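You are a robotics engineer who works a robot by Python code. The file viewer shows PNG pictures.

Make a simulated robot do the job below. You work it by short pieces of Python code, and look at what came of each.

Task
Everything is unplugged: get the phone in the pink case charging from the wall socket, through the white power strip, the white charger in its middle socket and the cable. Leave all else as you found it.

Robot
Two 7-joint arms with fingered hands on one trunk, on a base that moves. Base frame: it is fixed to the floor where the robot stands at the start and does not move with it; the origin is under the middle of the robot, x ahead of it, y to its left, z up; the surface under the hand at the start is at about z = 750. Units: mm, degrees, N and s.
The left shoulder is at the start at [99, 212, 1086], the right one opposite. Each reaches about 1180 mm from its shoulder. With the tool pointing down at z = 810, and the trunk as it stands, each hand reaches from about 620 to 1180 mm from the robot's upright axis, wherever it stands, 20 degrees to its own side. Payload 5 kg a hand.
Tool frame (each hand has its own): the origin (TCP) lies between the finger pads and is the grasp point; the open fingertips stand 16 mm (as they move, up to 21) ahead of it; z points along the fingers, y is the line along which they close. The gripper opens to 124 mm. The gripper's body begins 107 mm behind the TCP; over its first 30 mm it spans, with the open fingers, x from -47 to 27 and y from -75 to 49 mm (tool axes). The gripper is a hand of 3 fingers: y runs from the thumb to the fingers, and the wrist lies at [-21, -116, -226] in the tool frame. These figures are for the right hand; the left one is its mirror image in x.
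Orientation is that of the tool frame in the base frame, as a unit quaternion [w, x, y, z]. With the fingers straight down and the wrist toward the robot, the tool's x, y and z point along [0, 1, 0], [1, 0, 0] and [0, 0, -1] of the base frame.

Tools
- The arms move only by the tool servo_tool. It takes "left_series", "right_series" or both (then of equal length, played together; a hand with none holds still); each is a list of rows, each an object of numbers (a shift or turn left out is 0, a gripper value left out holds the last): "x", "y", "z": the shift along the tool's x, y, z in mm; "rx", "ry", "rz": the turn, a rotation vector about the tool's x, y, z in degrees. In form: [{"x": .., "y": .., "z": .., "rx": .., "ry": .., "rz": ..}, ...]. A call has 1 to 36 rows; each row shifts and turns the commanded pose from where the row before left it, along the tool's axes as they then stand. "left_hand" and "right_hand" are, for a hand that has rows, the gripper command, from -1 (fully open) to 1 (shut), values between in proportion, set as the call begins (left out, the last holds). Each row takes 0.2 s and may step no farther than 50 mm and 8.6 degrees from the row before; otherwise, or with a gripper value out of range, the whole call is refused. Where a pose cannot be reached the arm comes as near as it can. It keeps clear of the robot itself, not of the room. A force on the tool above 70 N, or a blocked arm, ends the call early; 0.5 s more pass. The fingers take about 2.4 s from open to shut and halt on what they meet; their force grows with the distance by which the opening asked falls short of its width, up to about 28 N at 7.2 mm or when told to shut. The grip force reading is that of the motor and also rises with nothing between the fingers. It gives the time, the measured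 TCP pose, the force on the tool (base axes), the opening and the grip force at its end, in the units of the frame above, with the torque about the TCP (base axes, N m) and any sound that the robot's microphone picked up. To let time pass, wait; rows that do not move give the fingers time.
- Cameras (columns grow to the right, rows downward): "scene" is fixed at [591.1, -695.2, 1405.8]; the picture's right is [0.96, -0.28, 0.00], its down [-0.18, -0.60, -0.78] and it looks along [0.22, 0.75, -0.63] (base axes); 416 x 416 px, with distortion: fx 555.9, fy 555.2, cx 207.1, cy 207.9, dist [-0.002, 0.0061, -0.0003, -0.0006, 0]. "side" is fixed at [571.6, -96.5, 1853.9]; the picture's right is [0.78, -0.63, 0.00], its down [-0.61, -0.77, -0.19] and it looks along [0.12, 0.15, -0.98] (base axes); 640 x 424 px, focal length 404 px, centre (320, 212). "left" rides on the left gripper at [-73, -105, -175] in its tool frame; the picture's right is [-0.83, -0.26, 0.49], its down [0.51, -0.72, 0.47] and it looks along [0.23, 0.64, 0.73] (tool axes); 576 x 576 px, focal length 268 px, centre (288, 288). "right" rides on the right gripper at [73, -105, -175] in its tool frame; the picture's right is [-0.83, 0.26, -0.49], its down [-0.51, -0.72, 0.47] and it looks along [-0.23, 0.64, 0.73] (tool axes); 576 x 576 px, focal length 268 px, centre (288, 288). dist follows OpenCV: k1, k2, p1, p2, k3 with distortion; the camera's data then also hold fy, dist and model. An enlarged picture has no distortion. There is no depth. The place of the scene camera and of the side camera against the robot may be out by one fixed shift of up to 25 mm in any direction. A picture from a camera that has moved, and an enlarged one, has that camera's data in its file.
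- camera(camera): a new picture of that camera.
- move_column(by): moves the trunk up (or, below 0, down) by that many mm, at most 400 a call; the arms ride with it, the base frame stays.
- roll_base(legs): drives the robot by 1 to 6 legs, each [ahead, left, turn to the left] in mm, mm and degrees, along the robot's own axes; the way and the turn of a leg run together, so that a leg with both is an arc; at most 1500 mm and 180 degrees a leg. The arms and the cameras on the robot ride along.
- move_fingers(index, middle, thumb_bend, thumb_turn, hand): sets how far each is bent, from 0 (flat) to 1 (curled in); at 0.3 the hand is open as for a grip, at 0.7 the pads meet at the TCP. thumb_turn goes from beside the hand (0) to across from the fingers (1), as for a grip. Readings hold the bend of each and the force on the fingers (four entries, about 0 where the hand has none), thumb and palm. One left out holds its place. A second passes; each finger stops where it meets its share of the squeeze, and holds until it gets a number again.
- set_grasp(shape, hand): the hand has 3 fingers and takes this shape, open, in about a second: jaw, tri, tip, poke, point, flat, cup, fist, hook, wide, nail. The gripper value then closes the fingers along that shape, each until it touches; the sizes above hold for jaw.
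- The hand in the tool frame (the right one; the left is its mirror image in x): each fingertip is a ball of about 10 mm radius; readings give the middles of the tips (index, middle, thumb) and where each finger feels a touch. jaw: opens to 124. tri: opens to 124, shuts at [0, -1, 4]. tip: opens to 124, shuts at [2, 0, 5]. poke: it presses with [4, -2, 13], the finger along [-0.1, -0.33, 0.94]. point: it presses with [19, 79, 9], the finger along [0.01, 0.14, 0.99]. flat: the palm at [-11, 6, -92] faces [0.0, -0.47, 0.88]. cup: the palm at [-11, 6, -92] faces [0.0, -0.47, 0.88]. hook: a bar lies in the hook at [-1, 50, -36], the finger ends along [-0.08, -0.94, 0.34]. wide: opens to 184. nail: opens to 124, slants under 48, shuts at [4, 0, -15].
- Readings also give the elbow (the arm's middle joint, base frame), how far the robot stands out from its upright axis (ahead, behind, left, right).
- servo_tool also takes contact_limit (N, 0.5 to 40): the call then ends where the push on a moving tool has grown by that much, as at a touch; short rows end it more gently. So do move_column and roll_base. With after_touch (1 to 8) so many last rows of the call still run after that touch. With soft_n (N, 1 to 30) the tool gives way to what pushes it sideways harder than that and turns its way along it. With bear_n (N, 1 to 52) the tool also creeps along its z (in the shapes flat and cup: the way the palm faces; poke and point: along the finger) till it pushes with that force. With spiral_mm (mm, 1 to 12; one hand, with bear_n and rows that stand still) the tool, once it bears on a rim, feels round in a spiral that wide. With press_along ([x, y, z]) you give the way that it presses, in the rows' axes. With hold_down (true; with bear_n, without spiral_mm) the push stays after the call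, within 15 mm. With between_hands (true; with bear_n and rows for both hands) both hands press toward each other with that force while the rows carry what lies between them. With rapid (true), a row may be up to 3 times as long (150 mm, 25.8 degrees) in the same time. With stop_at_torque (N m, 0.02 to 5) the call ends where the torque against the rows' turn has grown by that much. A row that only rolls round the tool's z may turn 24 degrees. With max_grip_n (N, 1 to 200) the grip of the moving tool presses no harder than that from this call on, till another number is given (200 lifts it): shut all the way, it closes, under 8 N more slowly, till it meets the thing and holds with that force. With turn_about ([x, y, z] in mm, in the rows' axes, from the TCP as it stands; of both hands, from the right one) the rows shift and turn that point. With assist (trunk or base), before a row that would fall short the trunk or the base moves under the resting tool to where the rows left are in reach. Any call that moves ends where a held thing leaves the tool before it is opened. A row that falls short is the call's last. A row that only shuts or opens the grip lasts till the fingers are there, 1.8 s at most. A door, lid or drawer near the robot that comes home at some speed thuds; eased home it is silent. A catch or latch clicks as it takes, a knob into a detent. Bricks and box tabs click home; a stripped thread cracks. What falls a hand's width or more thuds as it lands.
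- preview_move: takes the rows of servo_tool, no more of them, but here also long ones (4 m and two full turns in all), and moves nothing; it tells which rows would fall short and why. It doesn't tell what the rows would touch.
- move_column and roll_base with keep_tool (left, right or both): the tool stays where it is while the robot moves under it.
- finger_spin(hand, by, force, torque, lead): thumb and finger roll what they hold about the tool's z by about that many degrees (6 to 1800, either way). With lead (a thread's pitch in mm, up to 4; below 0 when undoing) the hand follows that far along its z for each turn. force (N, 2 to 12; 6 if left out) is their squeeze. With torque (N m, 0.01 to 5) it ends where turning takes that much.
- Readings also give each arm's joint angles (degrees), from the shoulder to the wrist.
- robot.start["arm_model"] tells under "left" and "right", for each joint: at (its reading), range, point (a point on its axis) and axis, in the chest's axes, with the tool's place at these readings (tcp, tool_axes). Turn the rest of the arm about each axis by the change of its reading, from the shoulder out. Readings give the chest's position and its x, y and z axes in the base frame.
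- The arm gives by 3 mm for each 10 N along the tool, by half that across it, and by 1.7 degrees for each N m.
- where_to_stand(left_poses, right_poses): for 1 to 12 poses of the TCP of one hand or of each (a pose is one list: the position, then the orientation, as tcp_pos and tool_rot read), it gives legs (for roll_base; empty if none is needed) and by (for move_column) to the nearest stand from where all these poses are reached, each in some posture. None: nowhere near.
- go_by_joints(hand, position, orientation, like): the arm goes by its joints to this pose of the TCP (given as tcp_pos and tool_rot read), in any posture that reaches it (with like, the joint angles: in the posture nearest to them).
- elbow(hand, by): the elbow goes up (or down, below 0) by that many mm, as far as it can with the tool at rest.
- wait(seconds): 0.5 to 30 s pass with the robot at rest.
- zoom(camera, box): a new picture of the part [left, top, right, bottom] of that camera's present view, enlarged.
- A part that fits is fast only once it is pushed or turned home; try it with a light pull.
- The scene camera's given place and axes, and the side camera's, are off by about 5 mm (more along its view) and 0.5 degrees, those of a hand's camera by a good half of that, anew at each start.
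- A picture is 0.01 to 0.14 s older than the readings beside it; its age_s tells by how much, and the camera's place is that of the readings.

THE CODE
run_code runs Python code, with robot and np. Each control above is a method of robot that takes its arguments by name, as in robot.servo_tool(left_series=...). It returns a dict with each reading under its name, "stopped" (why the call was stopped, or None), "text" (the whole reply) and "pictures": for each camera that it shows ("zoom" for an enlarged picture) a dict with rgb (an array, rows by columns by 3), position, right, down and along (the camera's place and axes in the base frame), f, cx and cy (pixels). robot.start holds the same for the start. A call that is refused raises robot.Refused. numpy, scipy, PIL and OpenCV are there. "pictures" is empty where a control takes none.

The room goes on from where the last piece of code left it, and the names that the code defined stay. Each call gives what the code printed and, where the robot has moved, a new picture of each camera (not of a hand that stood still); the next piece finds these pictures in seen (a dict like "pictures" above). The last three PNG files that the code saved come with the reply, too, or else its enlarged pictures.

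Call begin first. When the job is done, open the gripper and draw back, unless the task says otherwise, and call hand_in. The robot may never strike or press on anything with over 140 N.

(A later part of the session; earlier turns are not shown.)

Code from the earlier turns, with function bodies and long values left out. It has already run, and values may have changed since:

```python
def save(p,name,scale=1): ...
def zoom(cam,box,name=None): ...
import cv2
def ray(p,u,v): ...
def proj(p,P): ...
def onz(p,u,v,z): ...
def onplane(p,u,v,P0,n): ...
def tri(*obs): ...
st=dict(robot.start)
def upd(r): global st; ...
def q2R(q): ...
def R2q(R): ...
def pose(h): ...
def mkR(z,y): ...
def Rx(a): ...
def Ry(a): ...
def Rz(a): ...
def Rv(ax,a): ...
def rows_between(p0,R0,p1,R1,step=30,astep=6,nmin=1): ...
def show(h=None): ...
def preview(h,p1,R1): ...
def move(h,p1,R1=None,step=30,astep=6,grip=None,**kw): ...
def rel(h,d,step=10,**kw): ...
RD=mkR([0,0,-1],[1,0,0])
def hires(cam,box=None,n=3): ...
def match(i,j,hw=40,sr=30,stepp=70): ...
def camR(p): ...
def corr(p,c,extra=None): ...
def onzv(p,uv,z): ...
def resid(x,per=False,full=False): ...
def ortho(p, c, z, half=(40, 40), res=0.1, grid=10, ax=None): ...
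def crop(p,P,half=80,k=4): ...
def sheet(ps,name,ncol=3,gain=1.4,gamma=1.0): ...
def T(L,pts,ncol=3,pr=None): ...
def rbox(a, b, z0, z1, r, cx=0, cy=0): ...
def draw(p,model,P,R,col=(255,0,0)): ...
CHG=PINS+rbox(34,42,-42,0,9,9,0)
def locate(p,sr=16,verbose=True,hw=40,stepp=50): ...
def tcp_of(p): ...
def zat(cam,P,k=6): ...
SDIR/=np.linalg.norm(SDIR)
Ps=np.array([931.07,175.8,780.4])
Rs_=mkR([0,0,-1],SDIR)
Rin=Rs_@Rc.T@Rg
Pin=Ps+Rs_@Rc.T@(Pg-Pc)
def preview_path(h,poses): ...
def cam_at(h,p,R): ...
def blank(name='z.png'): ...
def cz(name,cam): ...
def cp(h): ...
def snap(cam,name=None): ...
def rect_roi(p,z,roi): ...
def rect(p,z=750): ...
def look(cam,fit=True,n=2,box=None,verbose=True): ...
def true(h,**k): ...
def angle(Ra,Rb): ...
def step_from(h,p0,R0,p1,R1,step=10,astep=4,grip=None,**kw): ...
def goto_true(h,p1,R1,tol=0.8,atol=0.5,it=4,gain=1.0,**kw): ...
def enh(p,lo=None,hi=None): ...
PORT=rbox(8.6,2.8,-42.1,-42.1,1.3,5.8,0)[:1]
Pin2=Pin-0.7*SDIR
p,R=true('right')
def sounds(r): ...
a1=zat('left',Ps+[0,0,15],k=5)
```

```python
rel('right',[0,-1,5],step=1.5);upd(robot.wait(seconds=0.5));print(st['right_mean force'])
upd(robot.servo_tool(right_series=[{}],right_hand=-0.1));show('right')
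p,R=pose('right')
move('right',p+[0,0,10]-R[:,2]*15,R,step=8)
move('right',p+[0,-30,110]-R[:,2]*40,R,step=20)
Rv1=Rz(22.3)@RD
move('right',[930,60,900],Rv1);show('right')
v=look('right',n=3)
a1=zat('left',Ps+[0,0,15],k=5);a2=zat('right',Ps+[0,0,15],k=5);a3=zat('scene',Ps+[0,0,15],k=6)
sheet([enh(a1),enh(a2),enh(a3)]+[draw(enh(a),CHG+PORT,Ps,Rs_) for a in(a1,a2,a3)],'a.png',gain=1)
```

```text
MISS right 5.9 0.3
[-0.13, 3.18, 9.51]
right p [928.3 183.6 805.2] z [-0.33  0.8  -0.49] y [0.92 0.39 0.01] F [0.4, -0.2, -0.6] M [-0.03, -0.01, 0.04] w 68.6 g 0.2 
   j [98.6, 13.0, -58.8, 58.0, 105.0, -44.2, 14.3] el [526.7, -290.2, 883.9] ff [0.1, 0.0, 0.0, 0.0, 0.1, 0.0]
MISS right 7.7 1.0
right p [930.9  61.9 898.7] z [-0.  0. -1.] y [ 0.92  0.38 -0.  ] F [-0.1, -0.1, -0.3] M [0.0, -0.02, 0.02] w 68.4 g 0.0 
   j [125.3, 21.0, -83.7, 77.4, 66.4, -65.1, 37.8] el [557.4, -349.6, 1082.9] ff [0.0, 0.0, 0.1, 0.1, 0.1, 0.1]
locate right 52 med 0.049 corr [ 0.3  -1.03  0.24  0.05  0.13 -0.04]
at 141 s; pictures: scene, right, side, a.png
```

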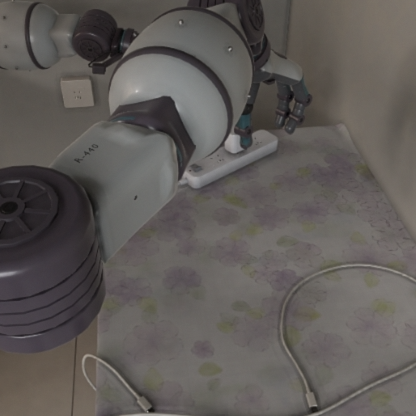

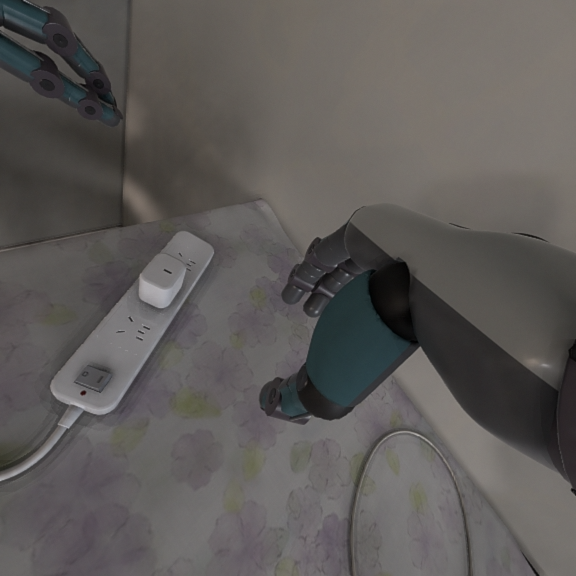

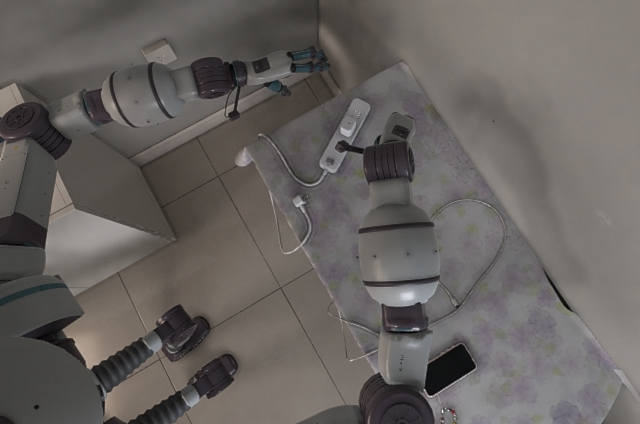

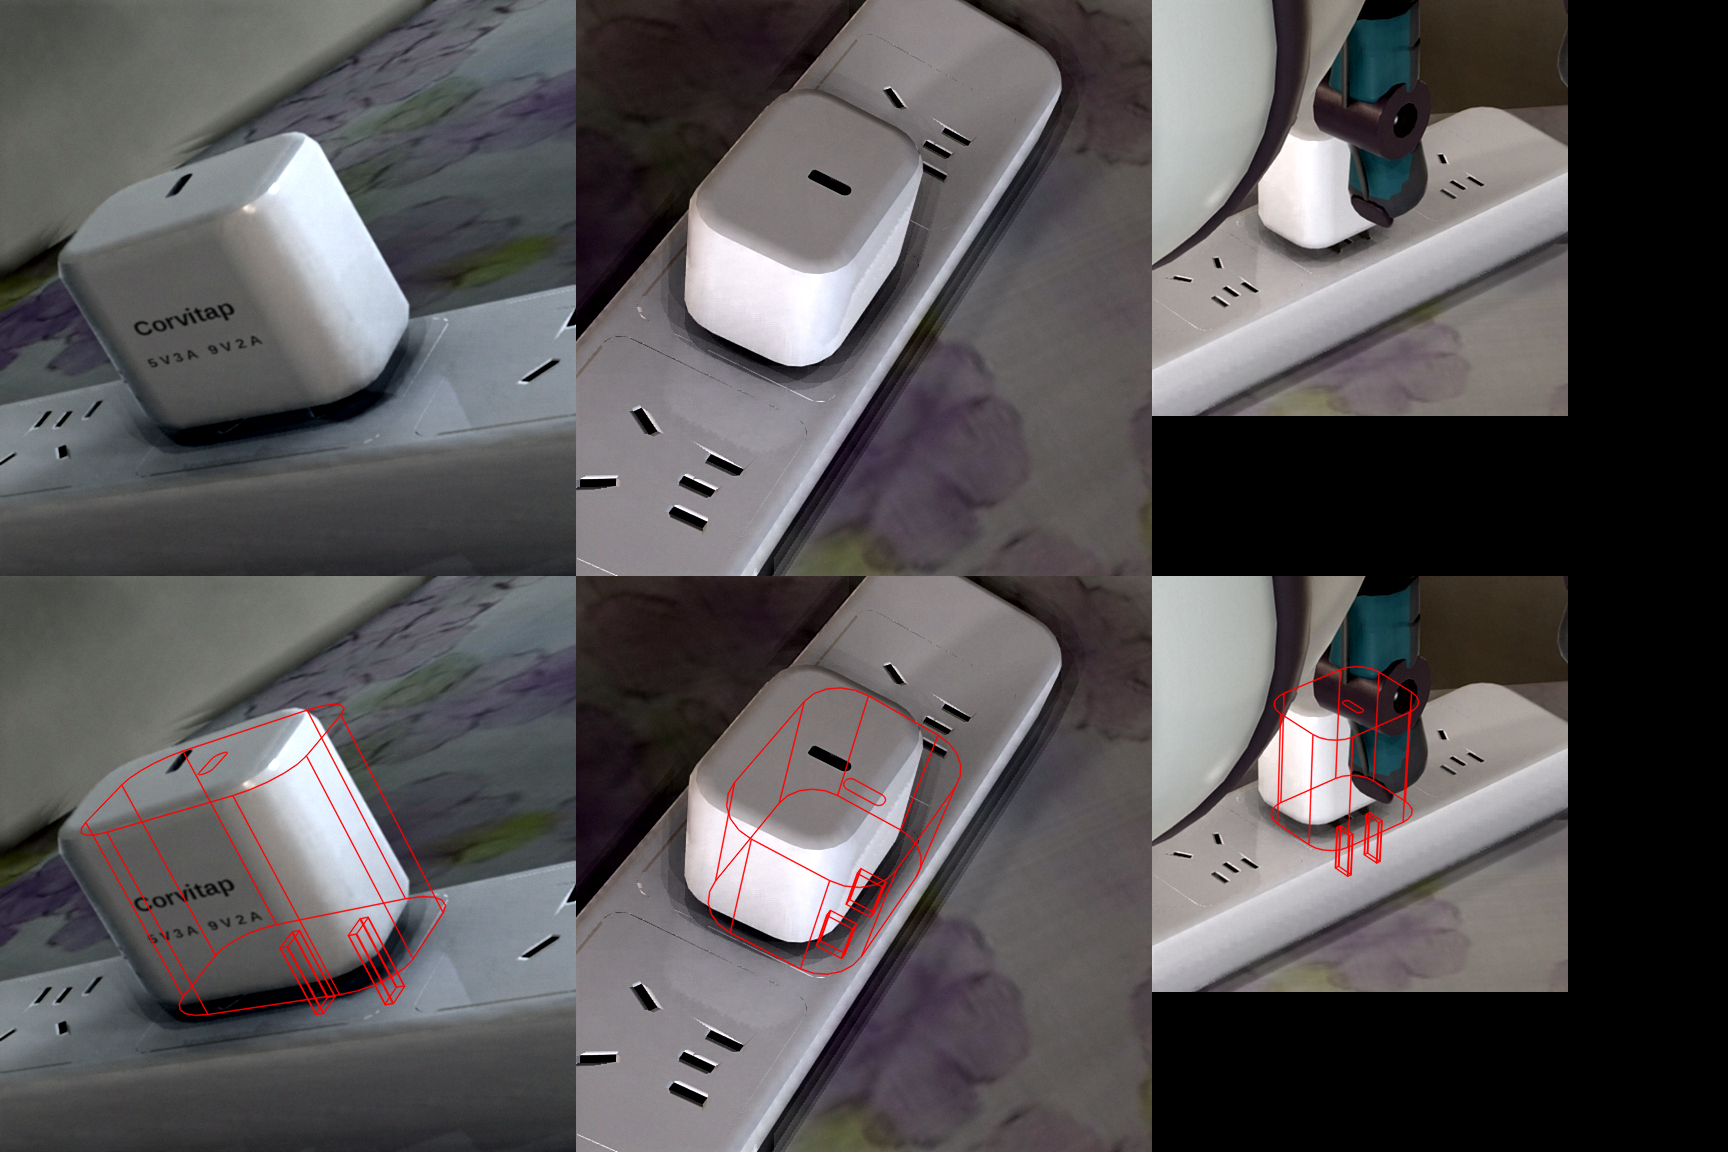

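```python
L=[a1,a2]
Pport=T(L,[(181,184),(829,182)],pr='port')
print(onz(a2,724-576,465,780.4),onz(a2,688-576,517,780.4),onz(a2,956-576,136,780.4),onz(a2,934-576,171,780.4))
s1=(onz(a2,724-576,465,780.4)+onz(a2,688-576,517,780.4))/2;s3=(onz(a2,956-576,136,780.4)+onz(a2,934-576,171,780.4))/2
Ps=(s1+s3)/2;SDIR=(s3-s1)/np.linalg.norm(s3-s1);Rs_=mkR([0,0,-1],SDIR);print(Ps,SDIR,np.degrees(np.arctan2(SDIR[1],SDIR[0])),Rs_.T@(Pport-Ps))
upd(robot.set_grasp(shape='poke',hand='right'));print(st['right_fingertips'],st['right_bend'])
Rpk=Rz(22.3)@Ry(-12)@RD
print('finger dir',Rpk@[-0.1,-0.33,0.94])
tipT=np.array(st['right_fingertips'][0]);
tgt=Ps+Rs_@[2.5,0,-46]+[0,0,10]
print(preview_path('right',[(tgt-Rpk@tipT+[0,0,50],Rpk),(tgt-Rpk@tipT,Rpk)]))
move('right',tgt-Rpk@tipT+[0,0,50],Rpk)
goto_true('right',tgt-Rpk@tipT+[0,0,8],Rpk,tol=1.2,it=2)
a1=zat('left',Ps+[0,0,45],k=4);a2=zat('right',Ps+[0,0,45],k=4)
sheet([enh(a1),enh(a2)],'a.png',gain=1);show('right')
```

```text
port [925.52 188.95 827.75] [0.11 0.11]
[889.99 164.19 780.4 ] [878.54 159.1  780.4 ] [982.72 204.49 780.4 ] [971.41 199.01 780.4 ]
[930.66 181.7  780.4 ] [0.92 0.4  0.  ] 23.373385399048626 [  8.7   -1.85 -47.35]
[[4.1, 7.9, 6.5], [-13.4, -3.8, -52.8], [17.8, 0.7, -43.5]] [0.67, 0.91, 1.0, 0.88]
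finger dir [-0.08 -0.14 -0.99]
every row is in reach
right fingertips at the last pose, as now bent (base frame): [[927.0, 182.0, 837.0], [912.0, 158.0, 893.0], [906.0, 189.0, 883.0]]
  right err [  0.71   0.18 -41.82] 0.57
  right err [ 0.38  1.85 -0.83] 0.12
  right err [-0.5  -0.78  0.52] 0.14
right p [924.5 179.3 849. ] z [ 0.19  0.08 -0.98] y [0.91 0.37 0.21] F [-0.2, -0.7, -0.8] M [0.0, -0.01, -0.01] w 0.0 g 0.1 
   j [120.9, 13.8, -87.2, 79.8, 46.7, -57.2, 54.9] el [571.3, -290.5, 1042.8] ff [0.1, 0.0, 0.1, 0.0, 0.1, 0.0]
at 146 s; pictures: scene, right, side, a.png
```

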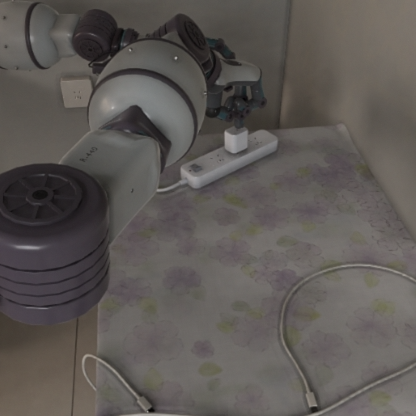

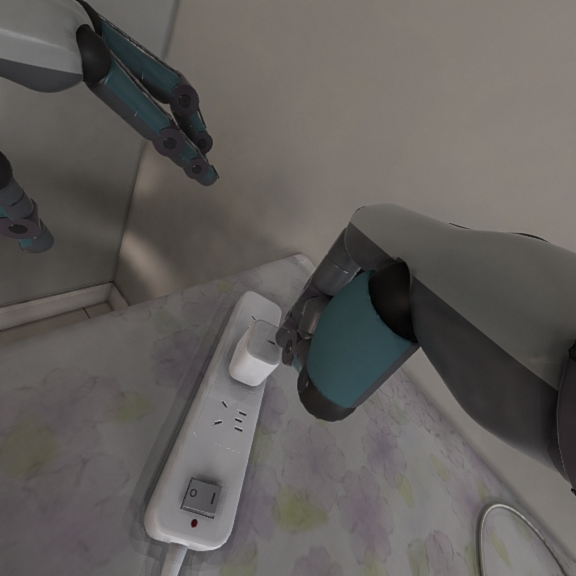

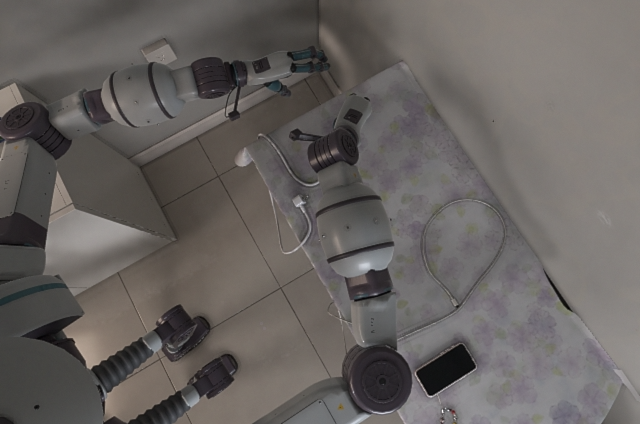

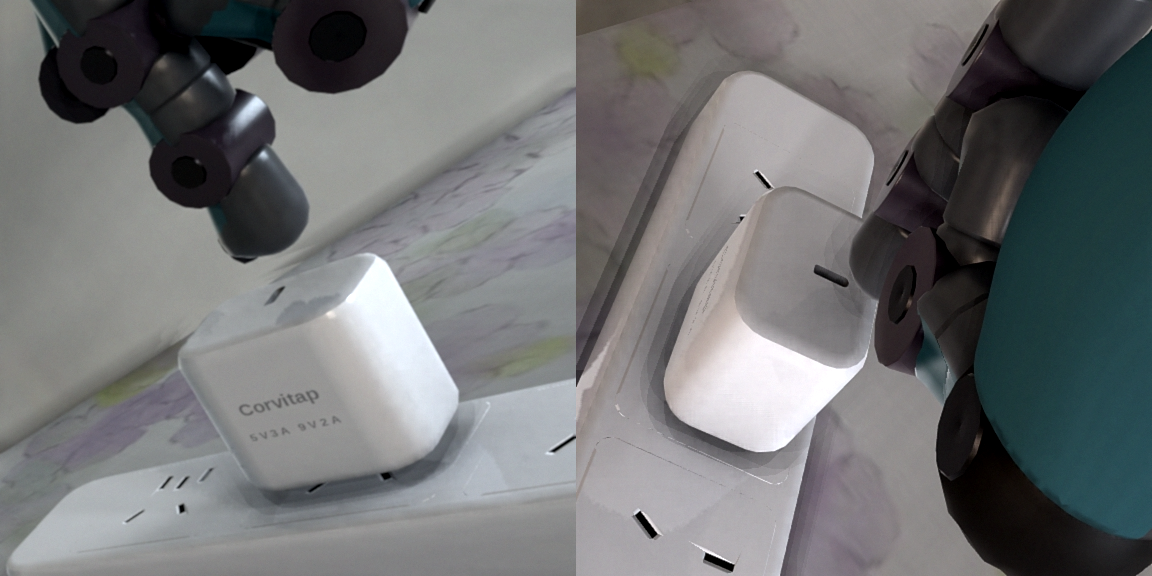

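```python
def press(h,d,n,rows=5,**kw):
    R=pose(h)[1];d=np.array(d,float);d/=np.linalg.norm(d)
    return upd(robot.servo_tool(**{h+'_series':[{}]*rows},bear_n=n,press_along=[float(x) for x in R.T@d],**kw))
r=rel('right',[0,0,-14],step=1.5,contact_limit=3);print(r['stopped'],pose('right')[0],st['right_ft_force'])
for n in (15,22,30):
    r=press('right',[0,0,-1],n,rows=6);print(n,r['stopped'],pose('right')[0],st.get('right_mean force'),st['right_fingertips'][0],sounds(r))
a1=zat('left',Ps+[0,0,25],k=4);a2=zat('right',Ps+[0,0,25],k=4)
sheet([enh(a1),enh(a2)],'a.png',gain=1);show('right')
```

```text
STOPPED stopped in row 8 (right hand): the force on the tool changed by as much as was asked; the commanded pose now lies on the row's line, as far along as the tool got
MISS right 6.4 0.2
stopped in row 8 (right hand): the force on the tool changed by as much as was asked; the commanded pose now lies on the row's line, as far along as the tool got [923.3 177.5 841. ] [-0.4, -0.4, 1.3]
15 None [923.  179.6 840.1] [-0.44, 1.3, 11.59] [5.1, 1.1, 3.9] []
22 None [922.2 179.  838.1] [-0.42, 1.2, 19.78] [3.9, 1.6, 4.9] []
30 None [920.9 178.1 835.4] [-1.68, -0.16, 26.98] [3.9, 1.6, 4.6] []
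right p [920.9 178.1 835.4] z [ 0.21  0.1  -0.97] y [0.9  0.37 0.23] F [-4.2, -1.3, 29.2] M [0.34, -0.23, -0.01] w 0.0 g 0.1 
   j [118.9, 14.2, -86.7, 80.4, 43.7, -55.8, 56.1] el [567.1, -296.4, 1026.2] ff [32.0, 0.1, 0.1, 0.0, 0.0, 0.0]
at 153 s; pictures: scene, right, left, side, a.png
```

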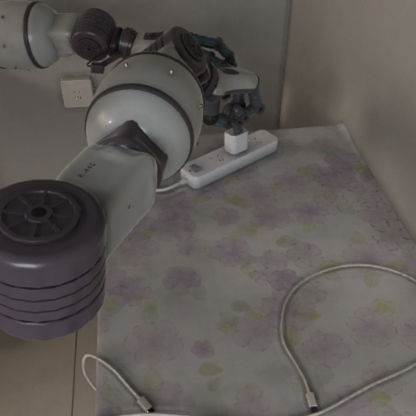

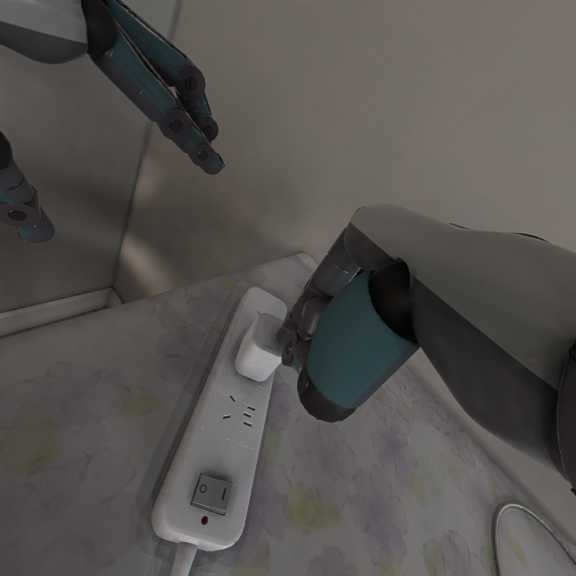

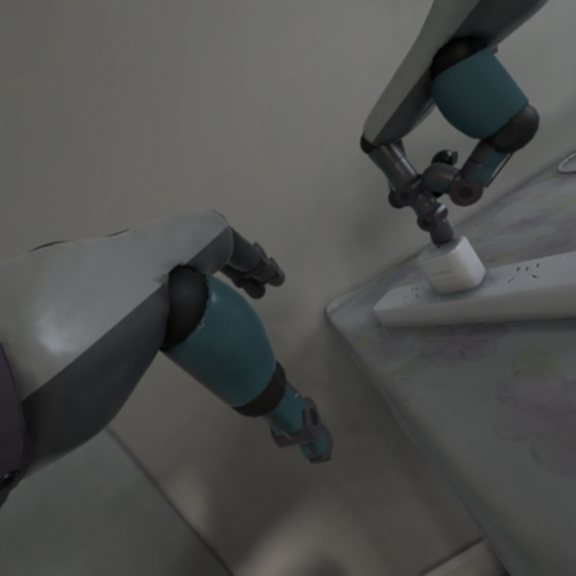

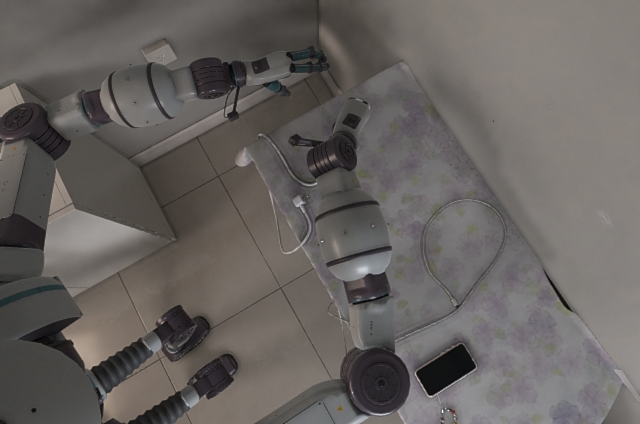

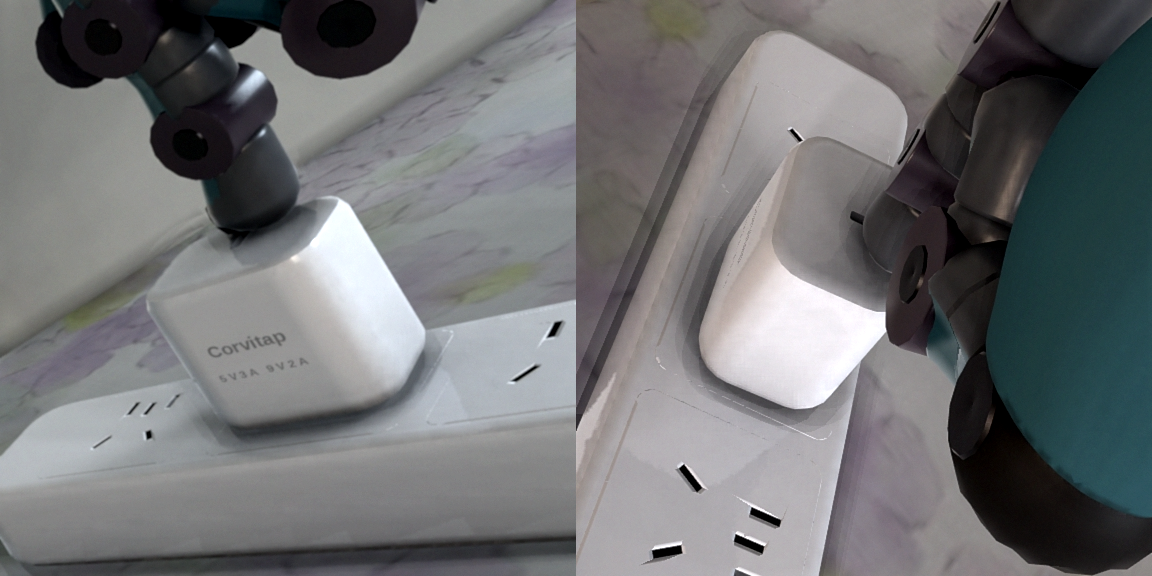

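```python
r=press('right',[0,0,-1],36,rows=8);print(r['stopped'],pose('right')[0],st.get('right_mean force'),st['right_fingertips'][0],sounds(r))
p,R=pose('right');rel('right',[0,0,20],step=4)
move('right',[930,70,900],Rv1)
v=look('right',n=3)
a1=zat('left',Ps+[0,0,15],k=5);a2=zat('right',Ps+[0,0,15],k=5);a3=zat('scene',Ps+[0,0,15],k=6)
sheet([enh(a1),enh(a2),enh(a3)]+[draw(enh(a),CHG+PORT,Ps,Rs_) for a in(a1,a2,a3)],'a.png',gain=1)
```

```text
None [921.  178.7 835.8] [-3.75, -2.89, 34.08] [3.8, 4.8, 5.9] ['heard: snap']
MISS right 21.9 1.5
MISS right 3.1 0.4
locate right 51 med 0.044 corr [-1.07 -0.86  0.64  0.03  0.07 -0.05]
at 157 s; pictures: scene, right, side, a.png
```

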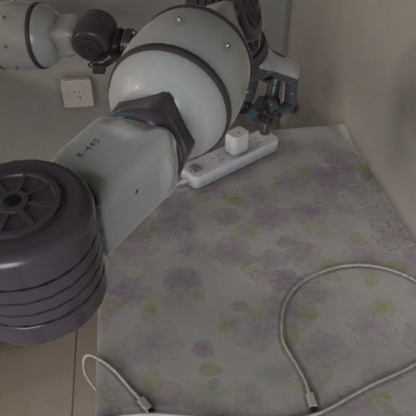

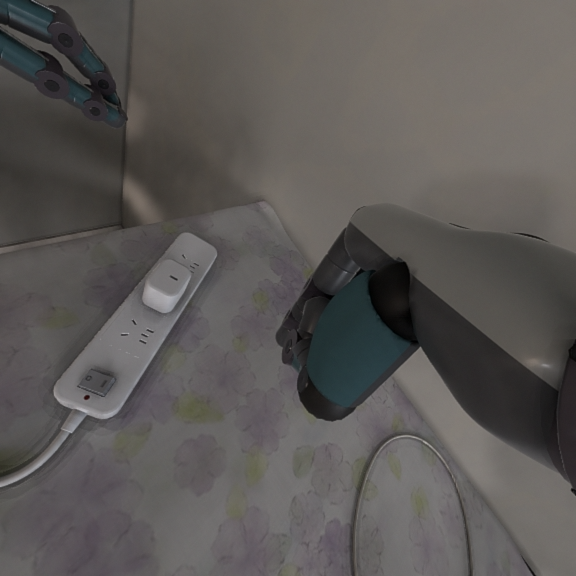

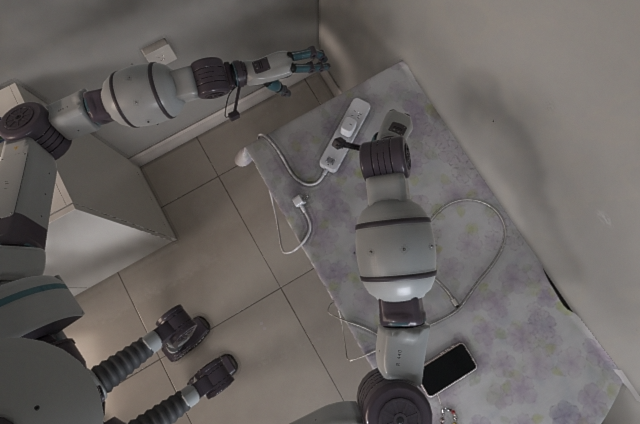

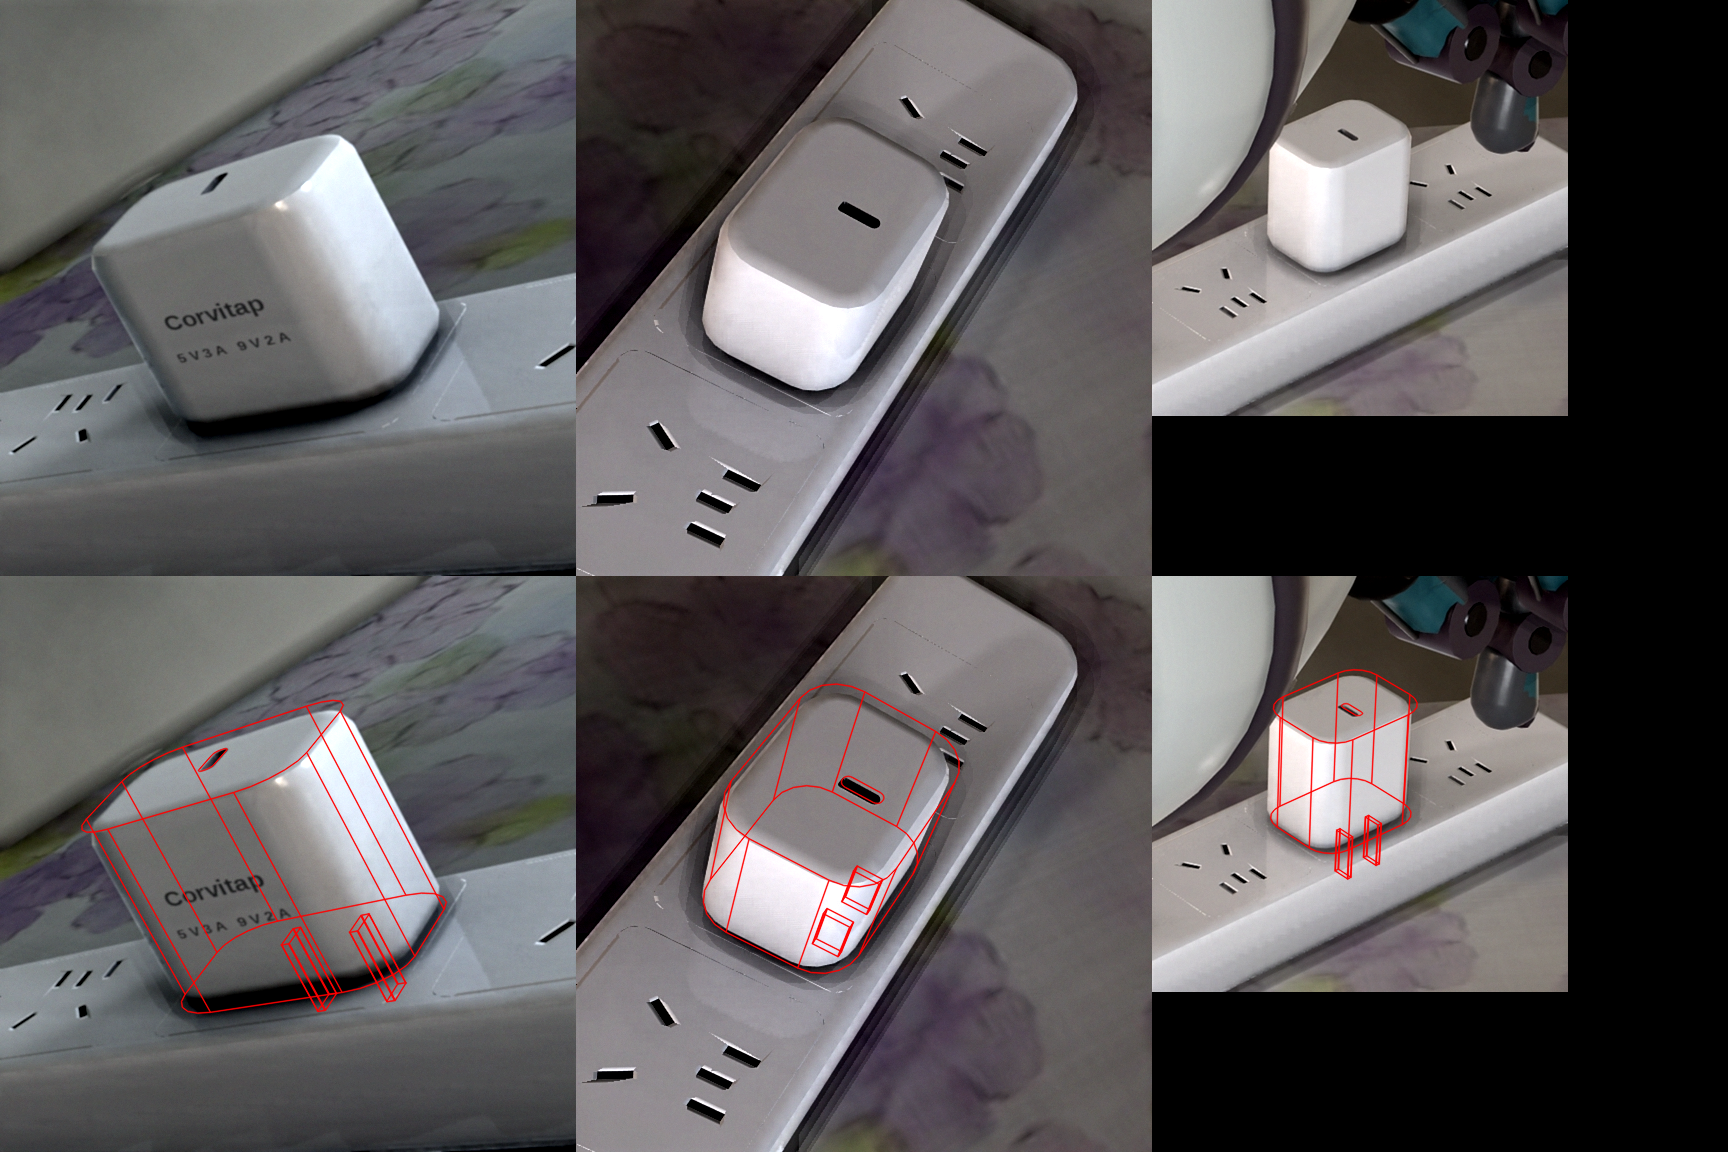

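```python
L=[a1,a2,a3]
Pport=T(L,[(215,184),(859,215)],pr='port');print(Rs_.T@(Pport-Ps))
move('right',[900,90,890],Rz(45)@RD)
upd(robot.set_grasp(shape='nail',hand='right'))
upd(robot.servo_tool(right_series=[{}],right_hand=0.66));upd(robot.wait(seconds=0.5));print(st['right_fingertips'],st['right_width'])
p,R=true('right')
def sideview(a,p,R,half=40,res=0.1,x=4):
    us=np.arange(-half,half,res);U,V=np.meshgrid(us+res/2,us+res/2)
    P=p+np.stack([np.full(U.size,x),U.ravel(),V.ravel()-15],1)@R.T
    uv=proj(a,P).astype(np.float32)-0.5
    im=cv2.remap(np.asarray(enh(a)['rgb']),uv[:,0].reshape(U.shape),uv[:,1].reshape(U.shape),cv2.INTER_CUBIC)
    for k in range(-half,half,10):
        cv2.line(im,(int((k+half)/res),0),(int((k+half)/res),im.shape[0]),(255,255,0),1);cv2.putText(im,str(k),(int((k+half)/res)+2,12),0,0.5,(255,0,0),1)
    for k in range(-50,30,10):
        cv2.line(im,(0,int((k+15+half)/res)),(im.shape[1],int((k+15+half)/res)),(255,255,0),1);cv2.putText(im,str(k),(2,int((k+15+half)/res)-2),0,0.5,(255,0,0),1)
    return im
n1=zat('left',p+R@[4,0,-15],k=4);i1=sideview(n1,p,R)
upd(robot.servo_tool(right_series=[{}],right_hand=0.84));upd(robot.wait(seconds=0.5));print(st['right_fingertips'],st['right_width'])
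n2=zat('left',p+R@[4,0,-15],k=4);i2=sideview(n2,p,R)
print(R.T@(n2['position']-p))
sheet([i1,i2],'a.png',gain=1)
```

```text
port [927.61 187.2  822.5 ] [0.02 0.02]
[  6.26  -0.62 -42.1 ]
[[4.4, 19.7, -14.5], [-13.3, -4.6, -56.4], [2.7, -21.9, -17.4]] 21.2
locate right 40 med 0.039 corr [-0.39 -1.97  0.68 -0.    0.03 -0.05]
[[5.4, 15.3, -14.3], [-13.3, -4.6, -56.4], [1.9, -16.7, -17.0]] 9.4
[329.61  47.18 -12.6 ]
at 164 s; pictures: scene, right, side, a.png
```

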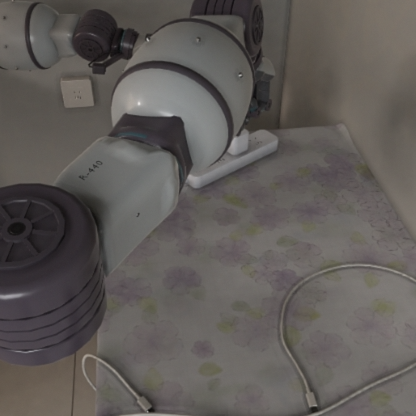

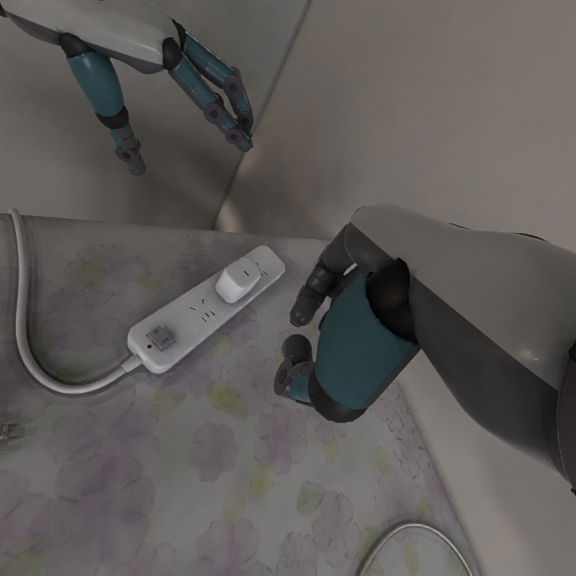

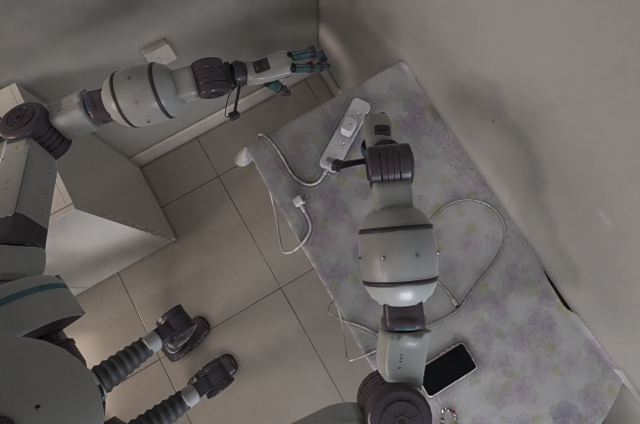

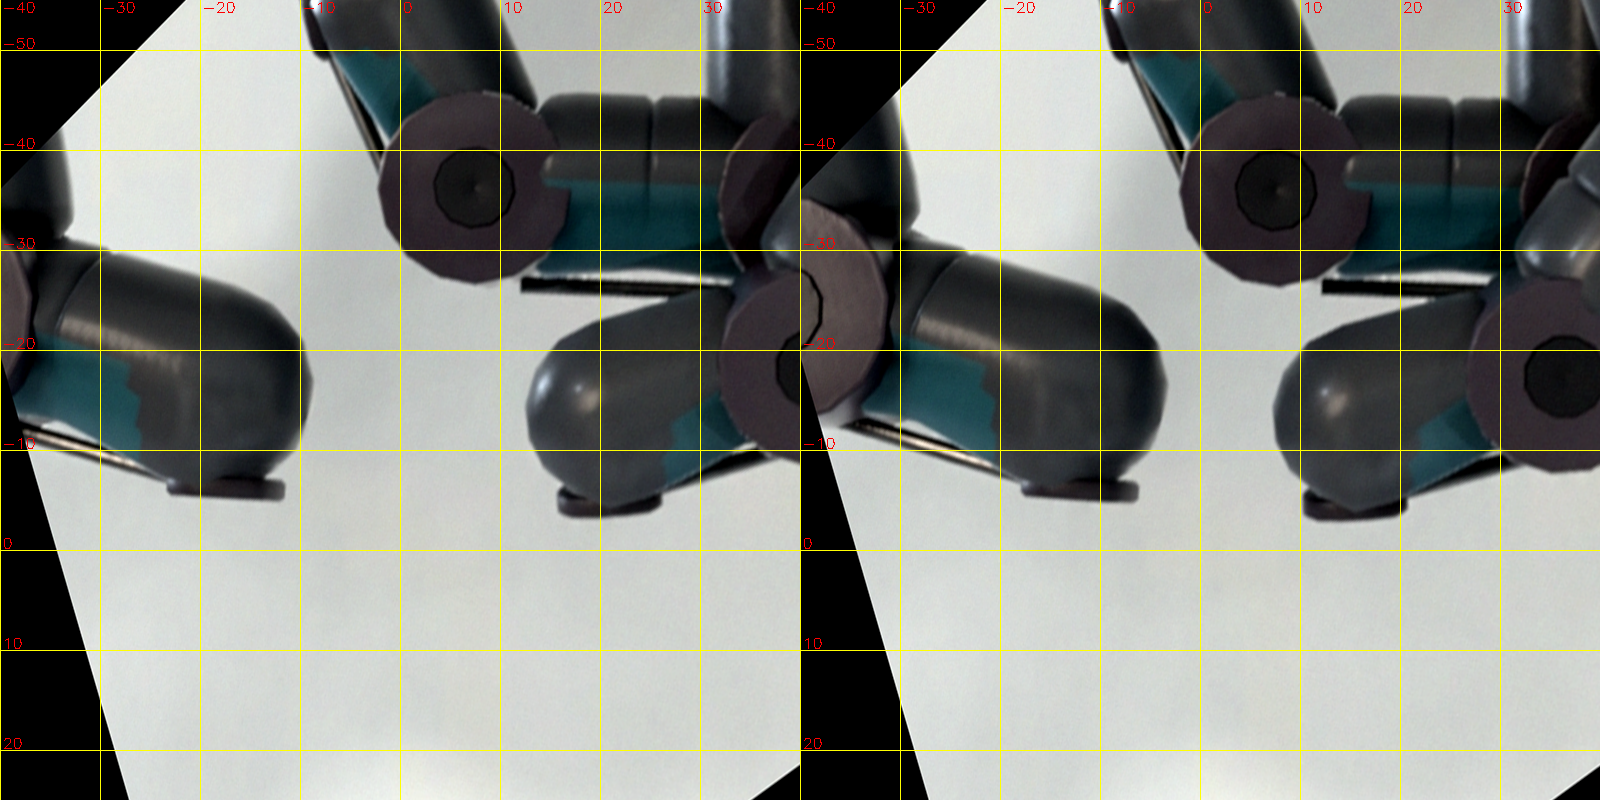

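```python
move('right',[780,-250,930],RD)
Pw=np.array([652.8,814.2,620.]);WN=np.array([np.sin(np.radians(8.5)),np.cos(np.radians(8.5)),0])
Rw=mkR(WN,[WN[1],-WN[0],0]);print(Rw)
def Lgrasp(al): return mkR([-np.sin(np.radians(al)),0,np.cos(np.radians(al))],[0,1,0])
al=15
RLw=Rw@Lgrasp(al);print(RLw)
mid=Rz(-8)@Rx(40)@Ry(-15)@RD
print(preview_path('left',[([780,450,900],Rz(-10)@Ry(-30)@RD),([660,560,800],mid),(Pw-WN*170+[0,0,30],RLw),(Pw-WN*30,RLw)]))
show('left')
```

```text
[[-0.    0.99  0.15]
 [ 0.   -0.15  0.99]
 [ 1.    0.    0.  ]]
[[ 0.04  0.99  0.14]
 [ 0.26 -0.15  0.96]
 [ 0.97  0.   -0.26]]
every row is in reach
left fingertips at the last pose, as now bent (base frame): [[718.0, 776.0, 610.0], [720.0, 783.0, 634.0], [577.0, 797.0, 619.0]]
left p [908.5 361.5 838.6] z [ 0.6  -0.22 -0.77] y [ 0.72 -0.26  0.64] F [0.5, 0.1, 0.2] M [-0.02, -0.01, 0.0] w 123.5 g 0.1 
   j [78.3, 61.9, -43.1, 97.3, 52.8, -18.5, 17.7] el [284.4, 622.9, 914.7] ff [0.0, 0.1, 0.0, 0.1, 0.0, 0.1]
at 167 s; pictures: scene, right, side
```

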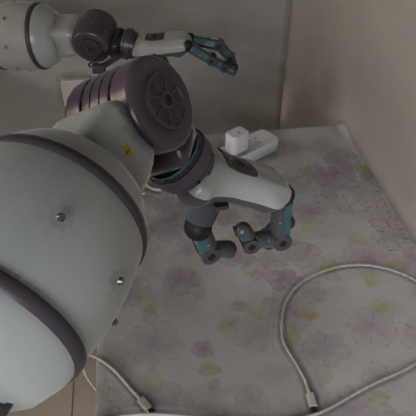

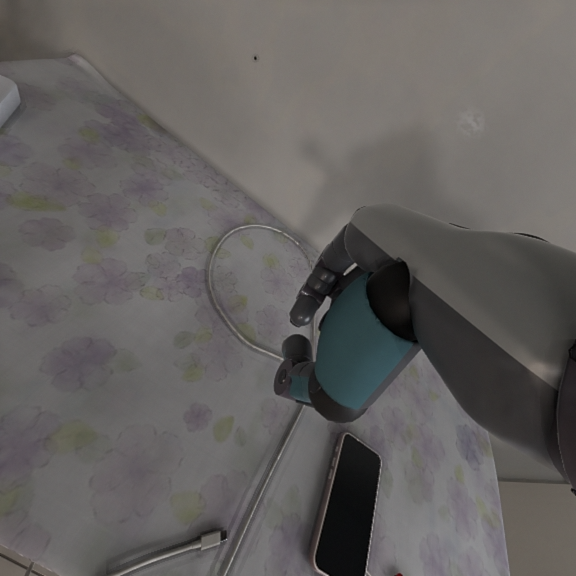

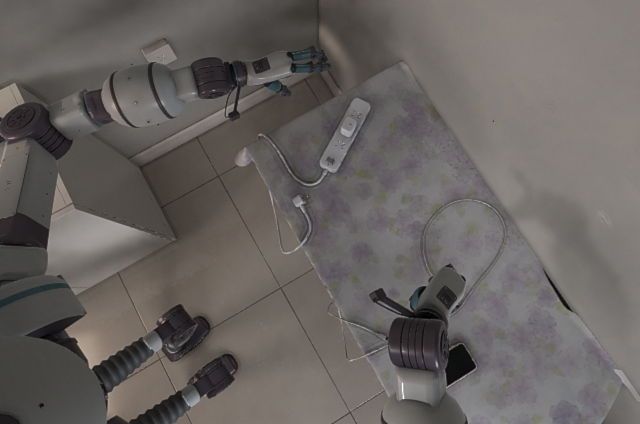

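```python
th=np.radians(-8.5);RM=Rz(-8.5)
def boxd(P,lo,hi,org):
    q=(P-org)@RM;d=np.maximum(np.maximum(np.array(lo)-q,q-np.array(hi)),0);return np.linalg.norm(d,axis=-1)
def clear(h):
    p,R=pose(h);s_=1 if h=='right' else -1
    ch=np.array(st['chest position']);CA=np.array(st['chest axes']).T
    sh=ch+CA@[20,-211.7*s_,0];el=np.array(st[h+'_elbow']);wr=p+R@[-21*s_,-116,-226];cam=p+R@[73*s_,-105,-175]
    t=np.linspace(0,1,15)[:,None]
    P=np.vstack([sh+(el-sh)*t,el+(wr-el)*t,wr[None],cam[None]])
    rad=np.r_[np.full(15,65),np.interp(t[:,0],[0,.2,.45,.6,.75,.9,1],[65,50,70,78,70,45,50]),50,25]
    out=dict(cab=(boxd(P,[-700,0,0],[0,400,800],np.array([218,490,0]))-rad).min(),
      items=(boxd(P,[-700,0,0],[-70,400,1000],np.array([218,490,0]))-rad).min(),
      table=(boxd(P,[0,-1050,600],[540,0,750],np.array([657,312,0]))-rad).min(),
      wallL=((np.array([653,840,0])-P)@WN-rad).min())
    return {k:int(v) for k,v in out.items()}
def smove(h,p1,R1,seg=70,aseg=14,minc=25,verbose=False,**kw):
    p0,R0=pose(h);p1=np.array(p1,float)
    n=max(1,int(np.ceil(np.linalg.norm(p1-p0)/seg)),int(np.ceil(angle(R0,R1)/aseg)))
    kw=dict(kw);stp=kw.pop('step',20);ast=kw.pop('astep',4)
    m=max(1,int(np.ceil(np.linalg.norm(p1-p0)/n/stp)),int(np.ceil(angle(R0,R1)/n/ast)))
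    rows=rows_between(p0,R0,p1,R1,1e5,1e5,nmin=n*m)
    for i in range(n):
        r=upd(robot.servo_tool(**{h+'_series':rows[i*m:(i+1)*m]},**kw));c=clear(h)
        if verbose: print('  ',pose(h)[0],st[h+'_elbow'],c,st[h+'_ft_force'])
        if r['stopped']: print('STOPPED',r['stopped']);return False
        if min(c.values())<minc: print('CLOSE',c,st[h+'_elbow']);return False
    return True
print(clear('left'),clear('right'))
upd(robot.elbow(hand='left',by=200));show('left');print(clear('left'))
ok=smove('left',[800,480,900],Rz(-10)@Ry(-30)@RD,verbose=True)
if ok: ok=smove('left',[680,590,790],mid,verbose=True)
show('left')
```

```text
{'cab': 58, 'items': 9, 'table': 139, 'wallL': 204} {'cab': 698, 'items': 652, 'table': 299, 'wallL': 977}
left p [909.1 362.8 837. ] z [ 0.6  -0.22 -0.77] y [ 0.72 -0.26  0.64] F [-0.1, -0.9, -0.3] M [-0.03, 0.0, 0.02] w 123.6 g 0.1 
   j [131.9, 66.8, -114.8, 97.2, -34.9, -11.7, 127.7] el [318.1, 637.9, 1087.5] ff [0.0, 0.0, 0.1, 0.1, 0.1, 0.0]
{'cab': 220, 'items': 57, 'table': 138, 'wallL': 184}
   [874.2 399.8 857.1] [281.2, 654.6, 1129.7] {'cab': 244, 'items': 61, 'table': 174, 'wallL': 173} [-0.3, 0.6, -0.7]
   [836.4 437.5 878.6] [238.7, 662.9, 1154.8] {'cab': 258, 'items': 65, 'table': 214, 'wallL': 171} [-0.6, -0.4, -0.3]
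   [802.  479.1 900.5] [186.9, 682.2, 1122.0] {'cab': 239, 'items': 40, 'table': 258, 'wallL': 159} [1.4, 0.1, -0.3]
   [768.8 504.8 873.5] [159.5, 688.4, 1094.3] {'cab': 213, 'items': 24, 'table': 239, 'wallL': 157} [0.3, 0.3, 0.5]
CLOSE {'cab': 213, 'items': 24, 'table': 239, 'wallL': 157} [159.5, 688.4, 1094.3]
left p [768.8 504.8 873.5] z [ 0.46  0.09 -0.88] y [ 0.88 -0.21  0.44] F [0.3, 0.3, 0.5] M [-0.02, -0.03, 0.0] w 123.6 g 0.1 
   j [169.1, 86.2, -141.4, 113.1, 40.9, -27.2, 43.7] el [159.5, 688.4, 1094.3] ff [0.0, 0.1, 0.1, 0.1, 0.0, 0.0]
at 176 s; pictures: scene, left, side
```

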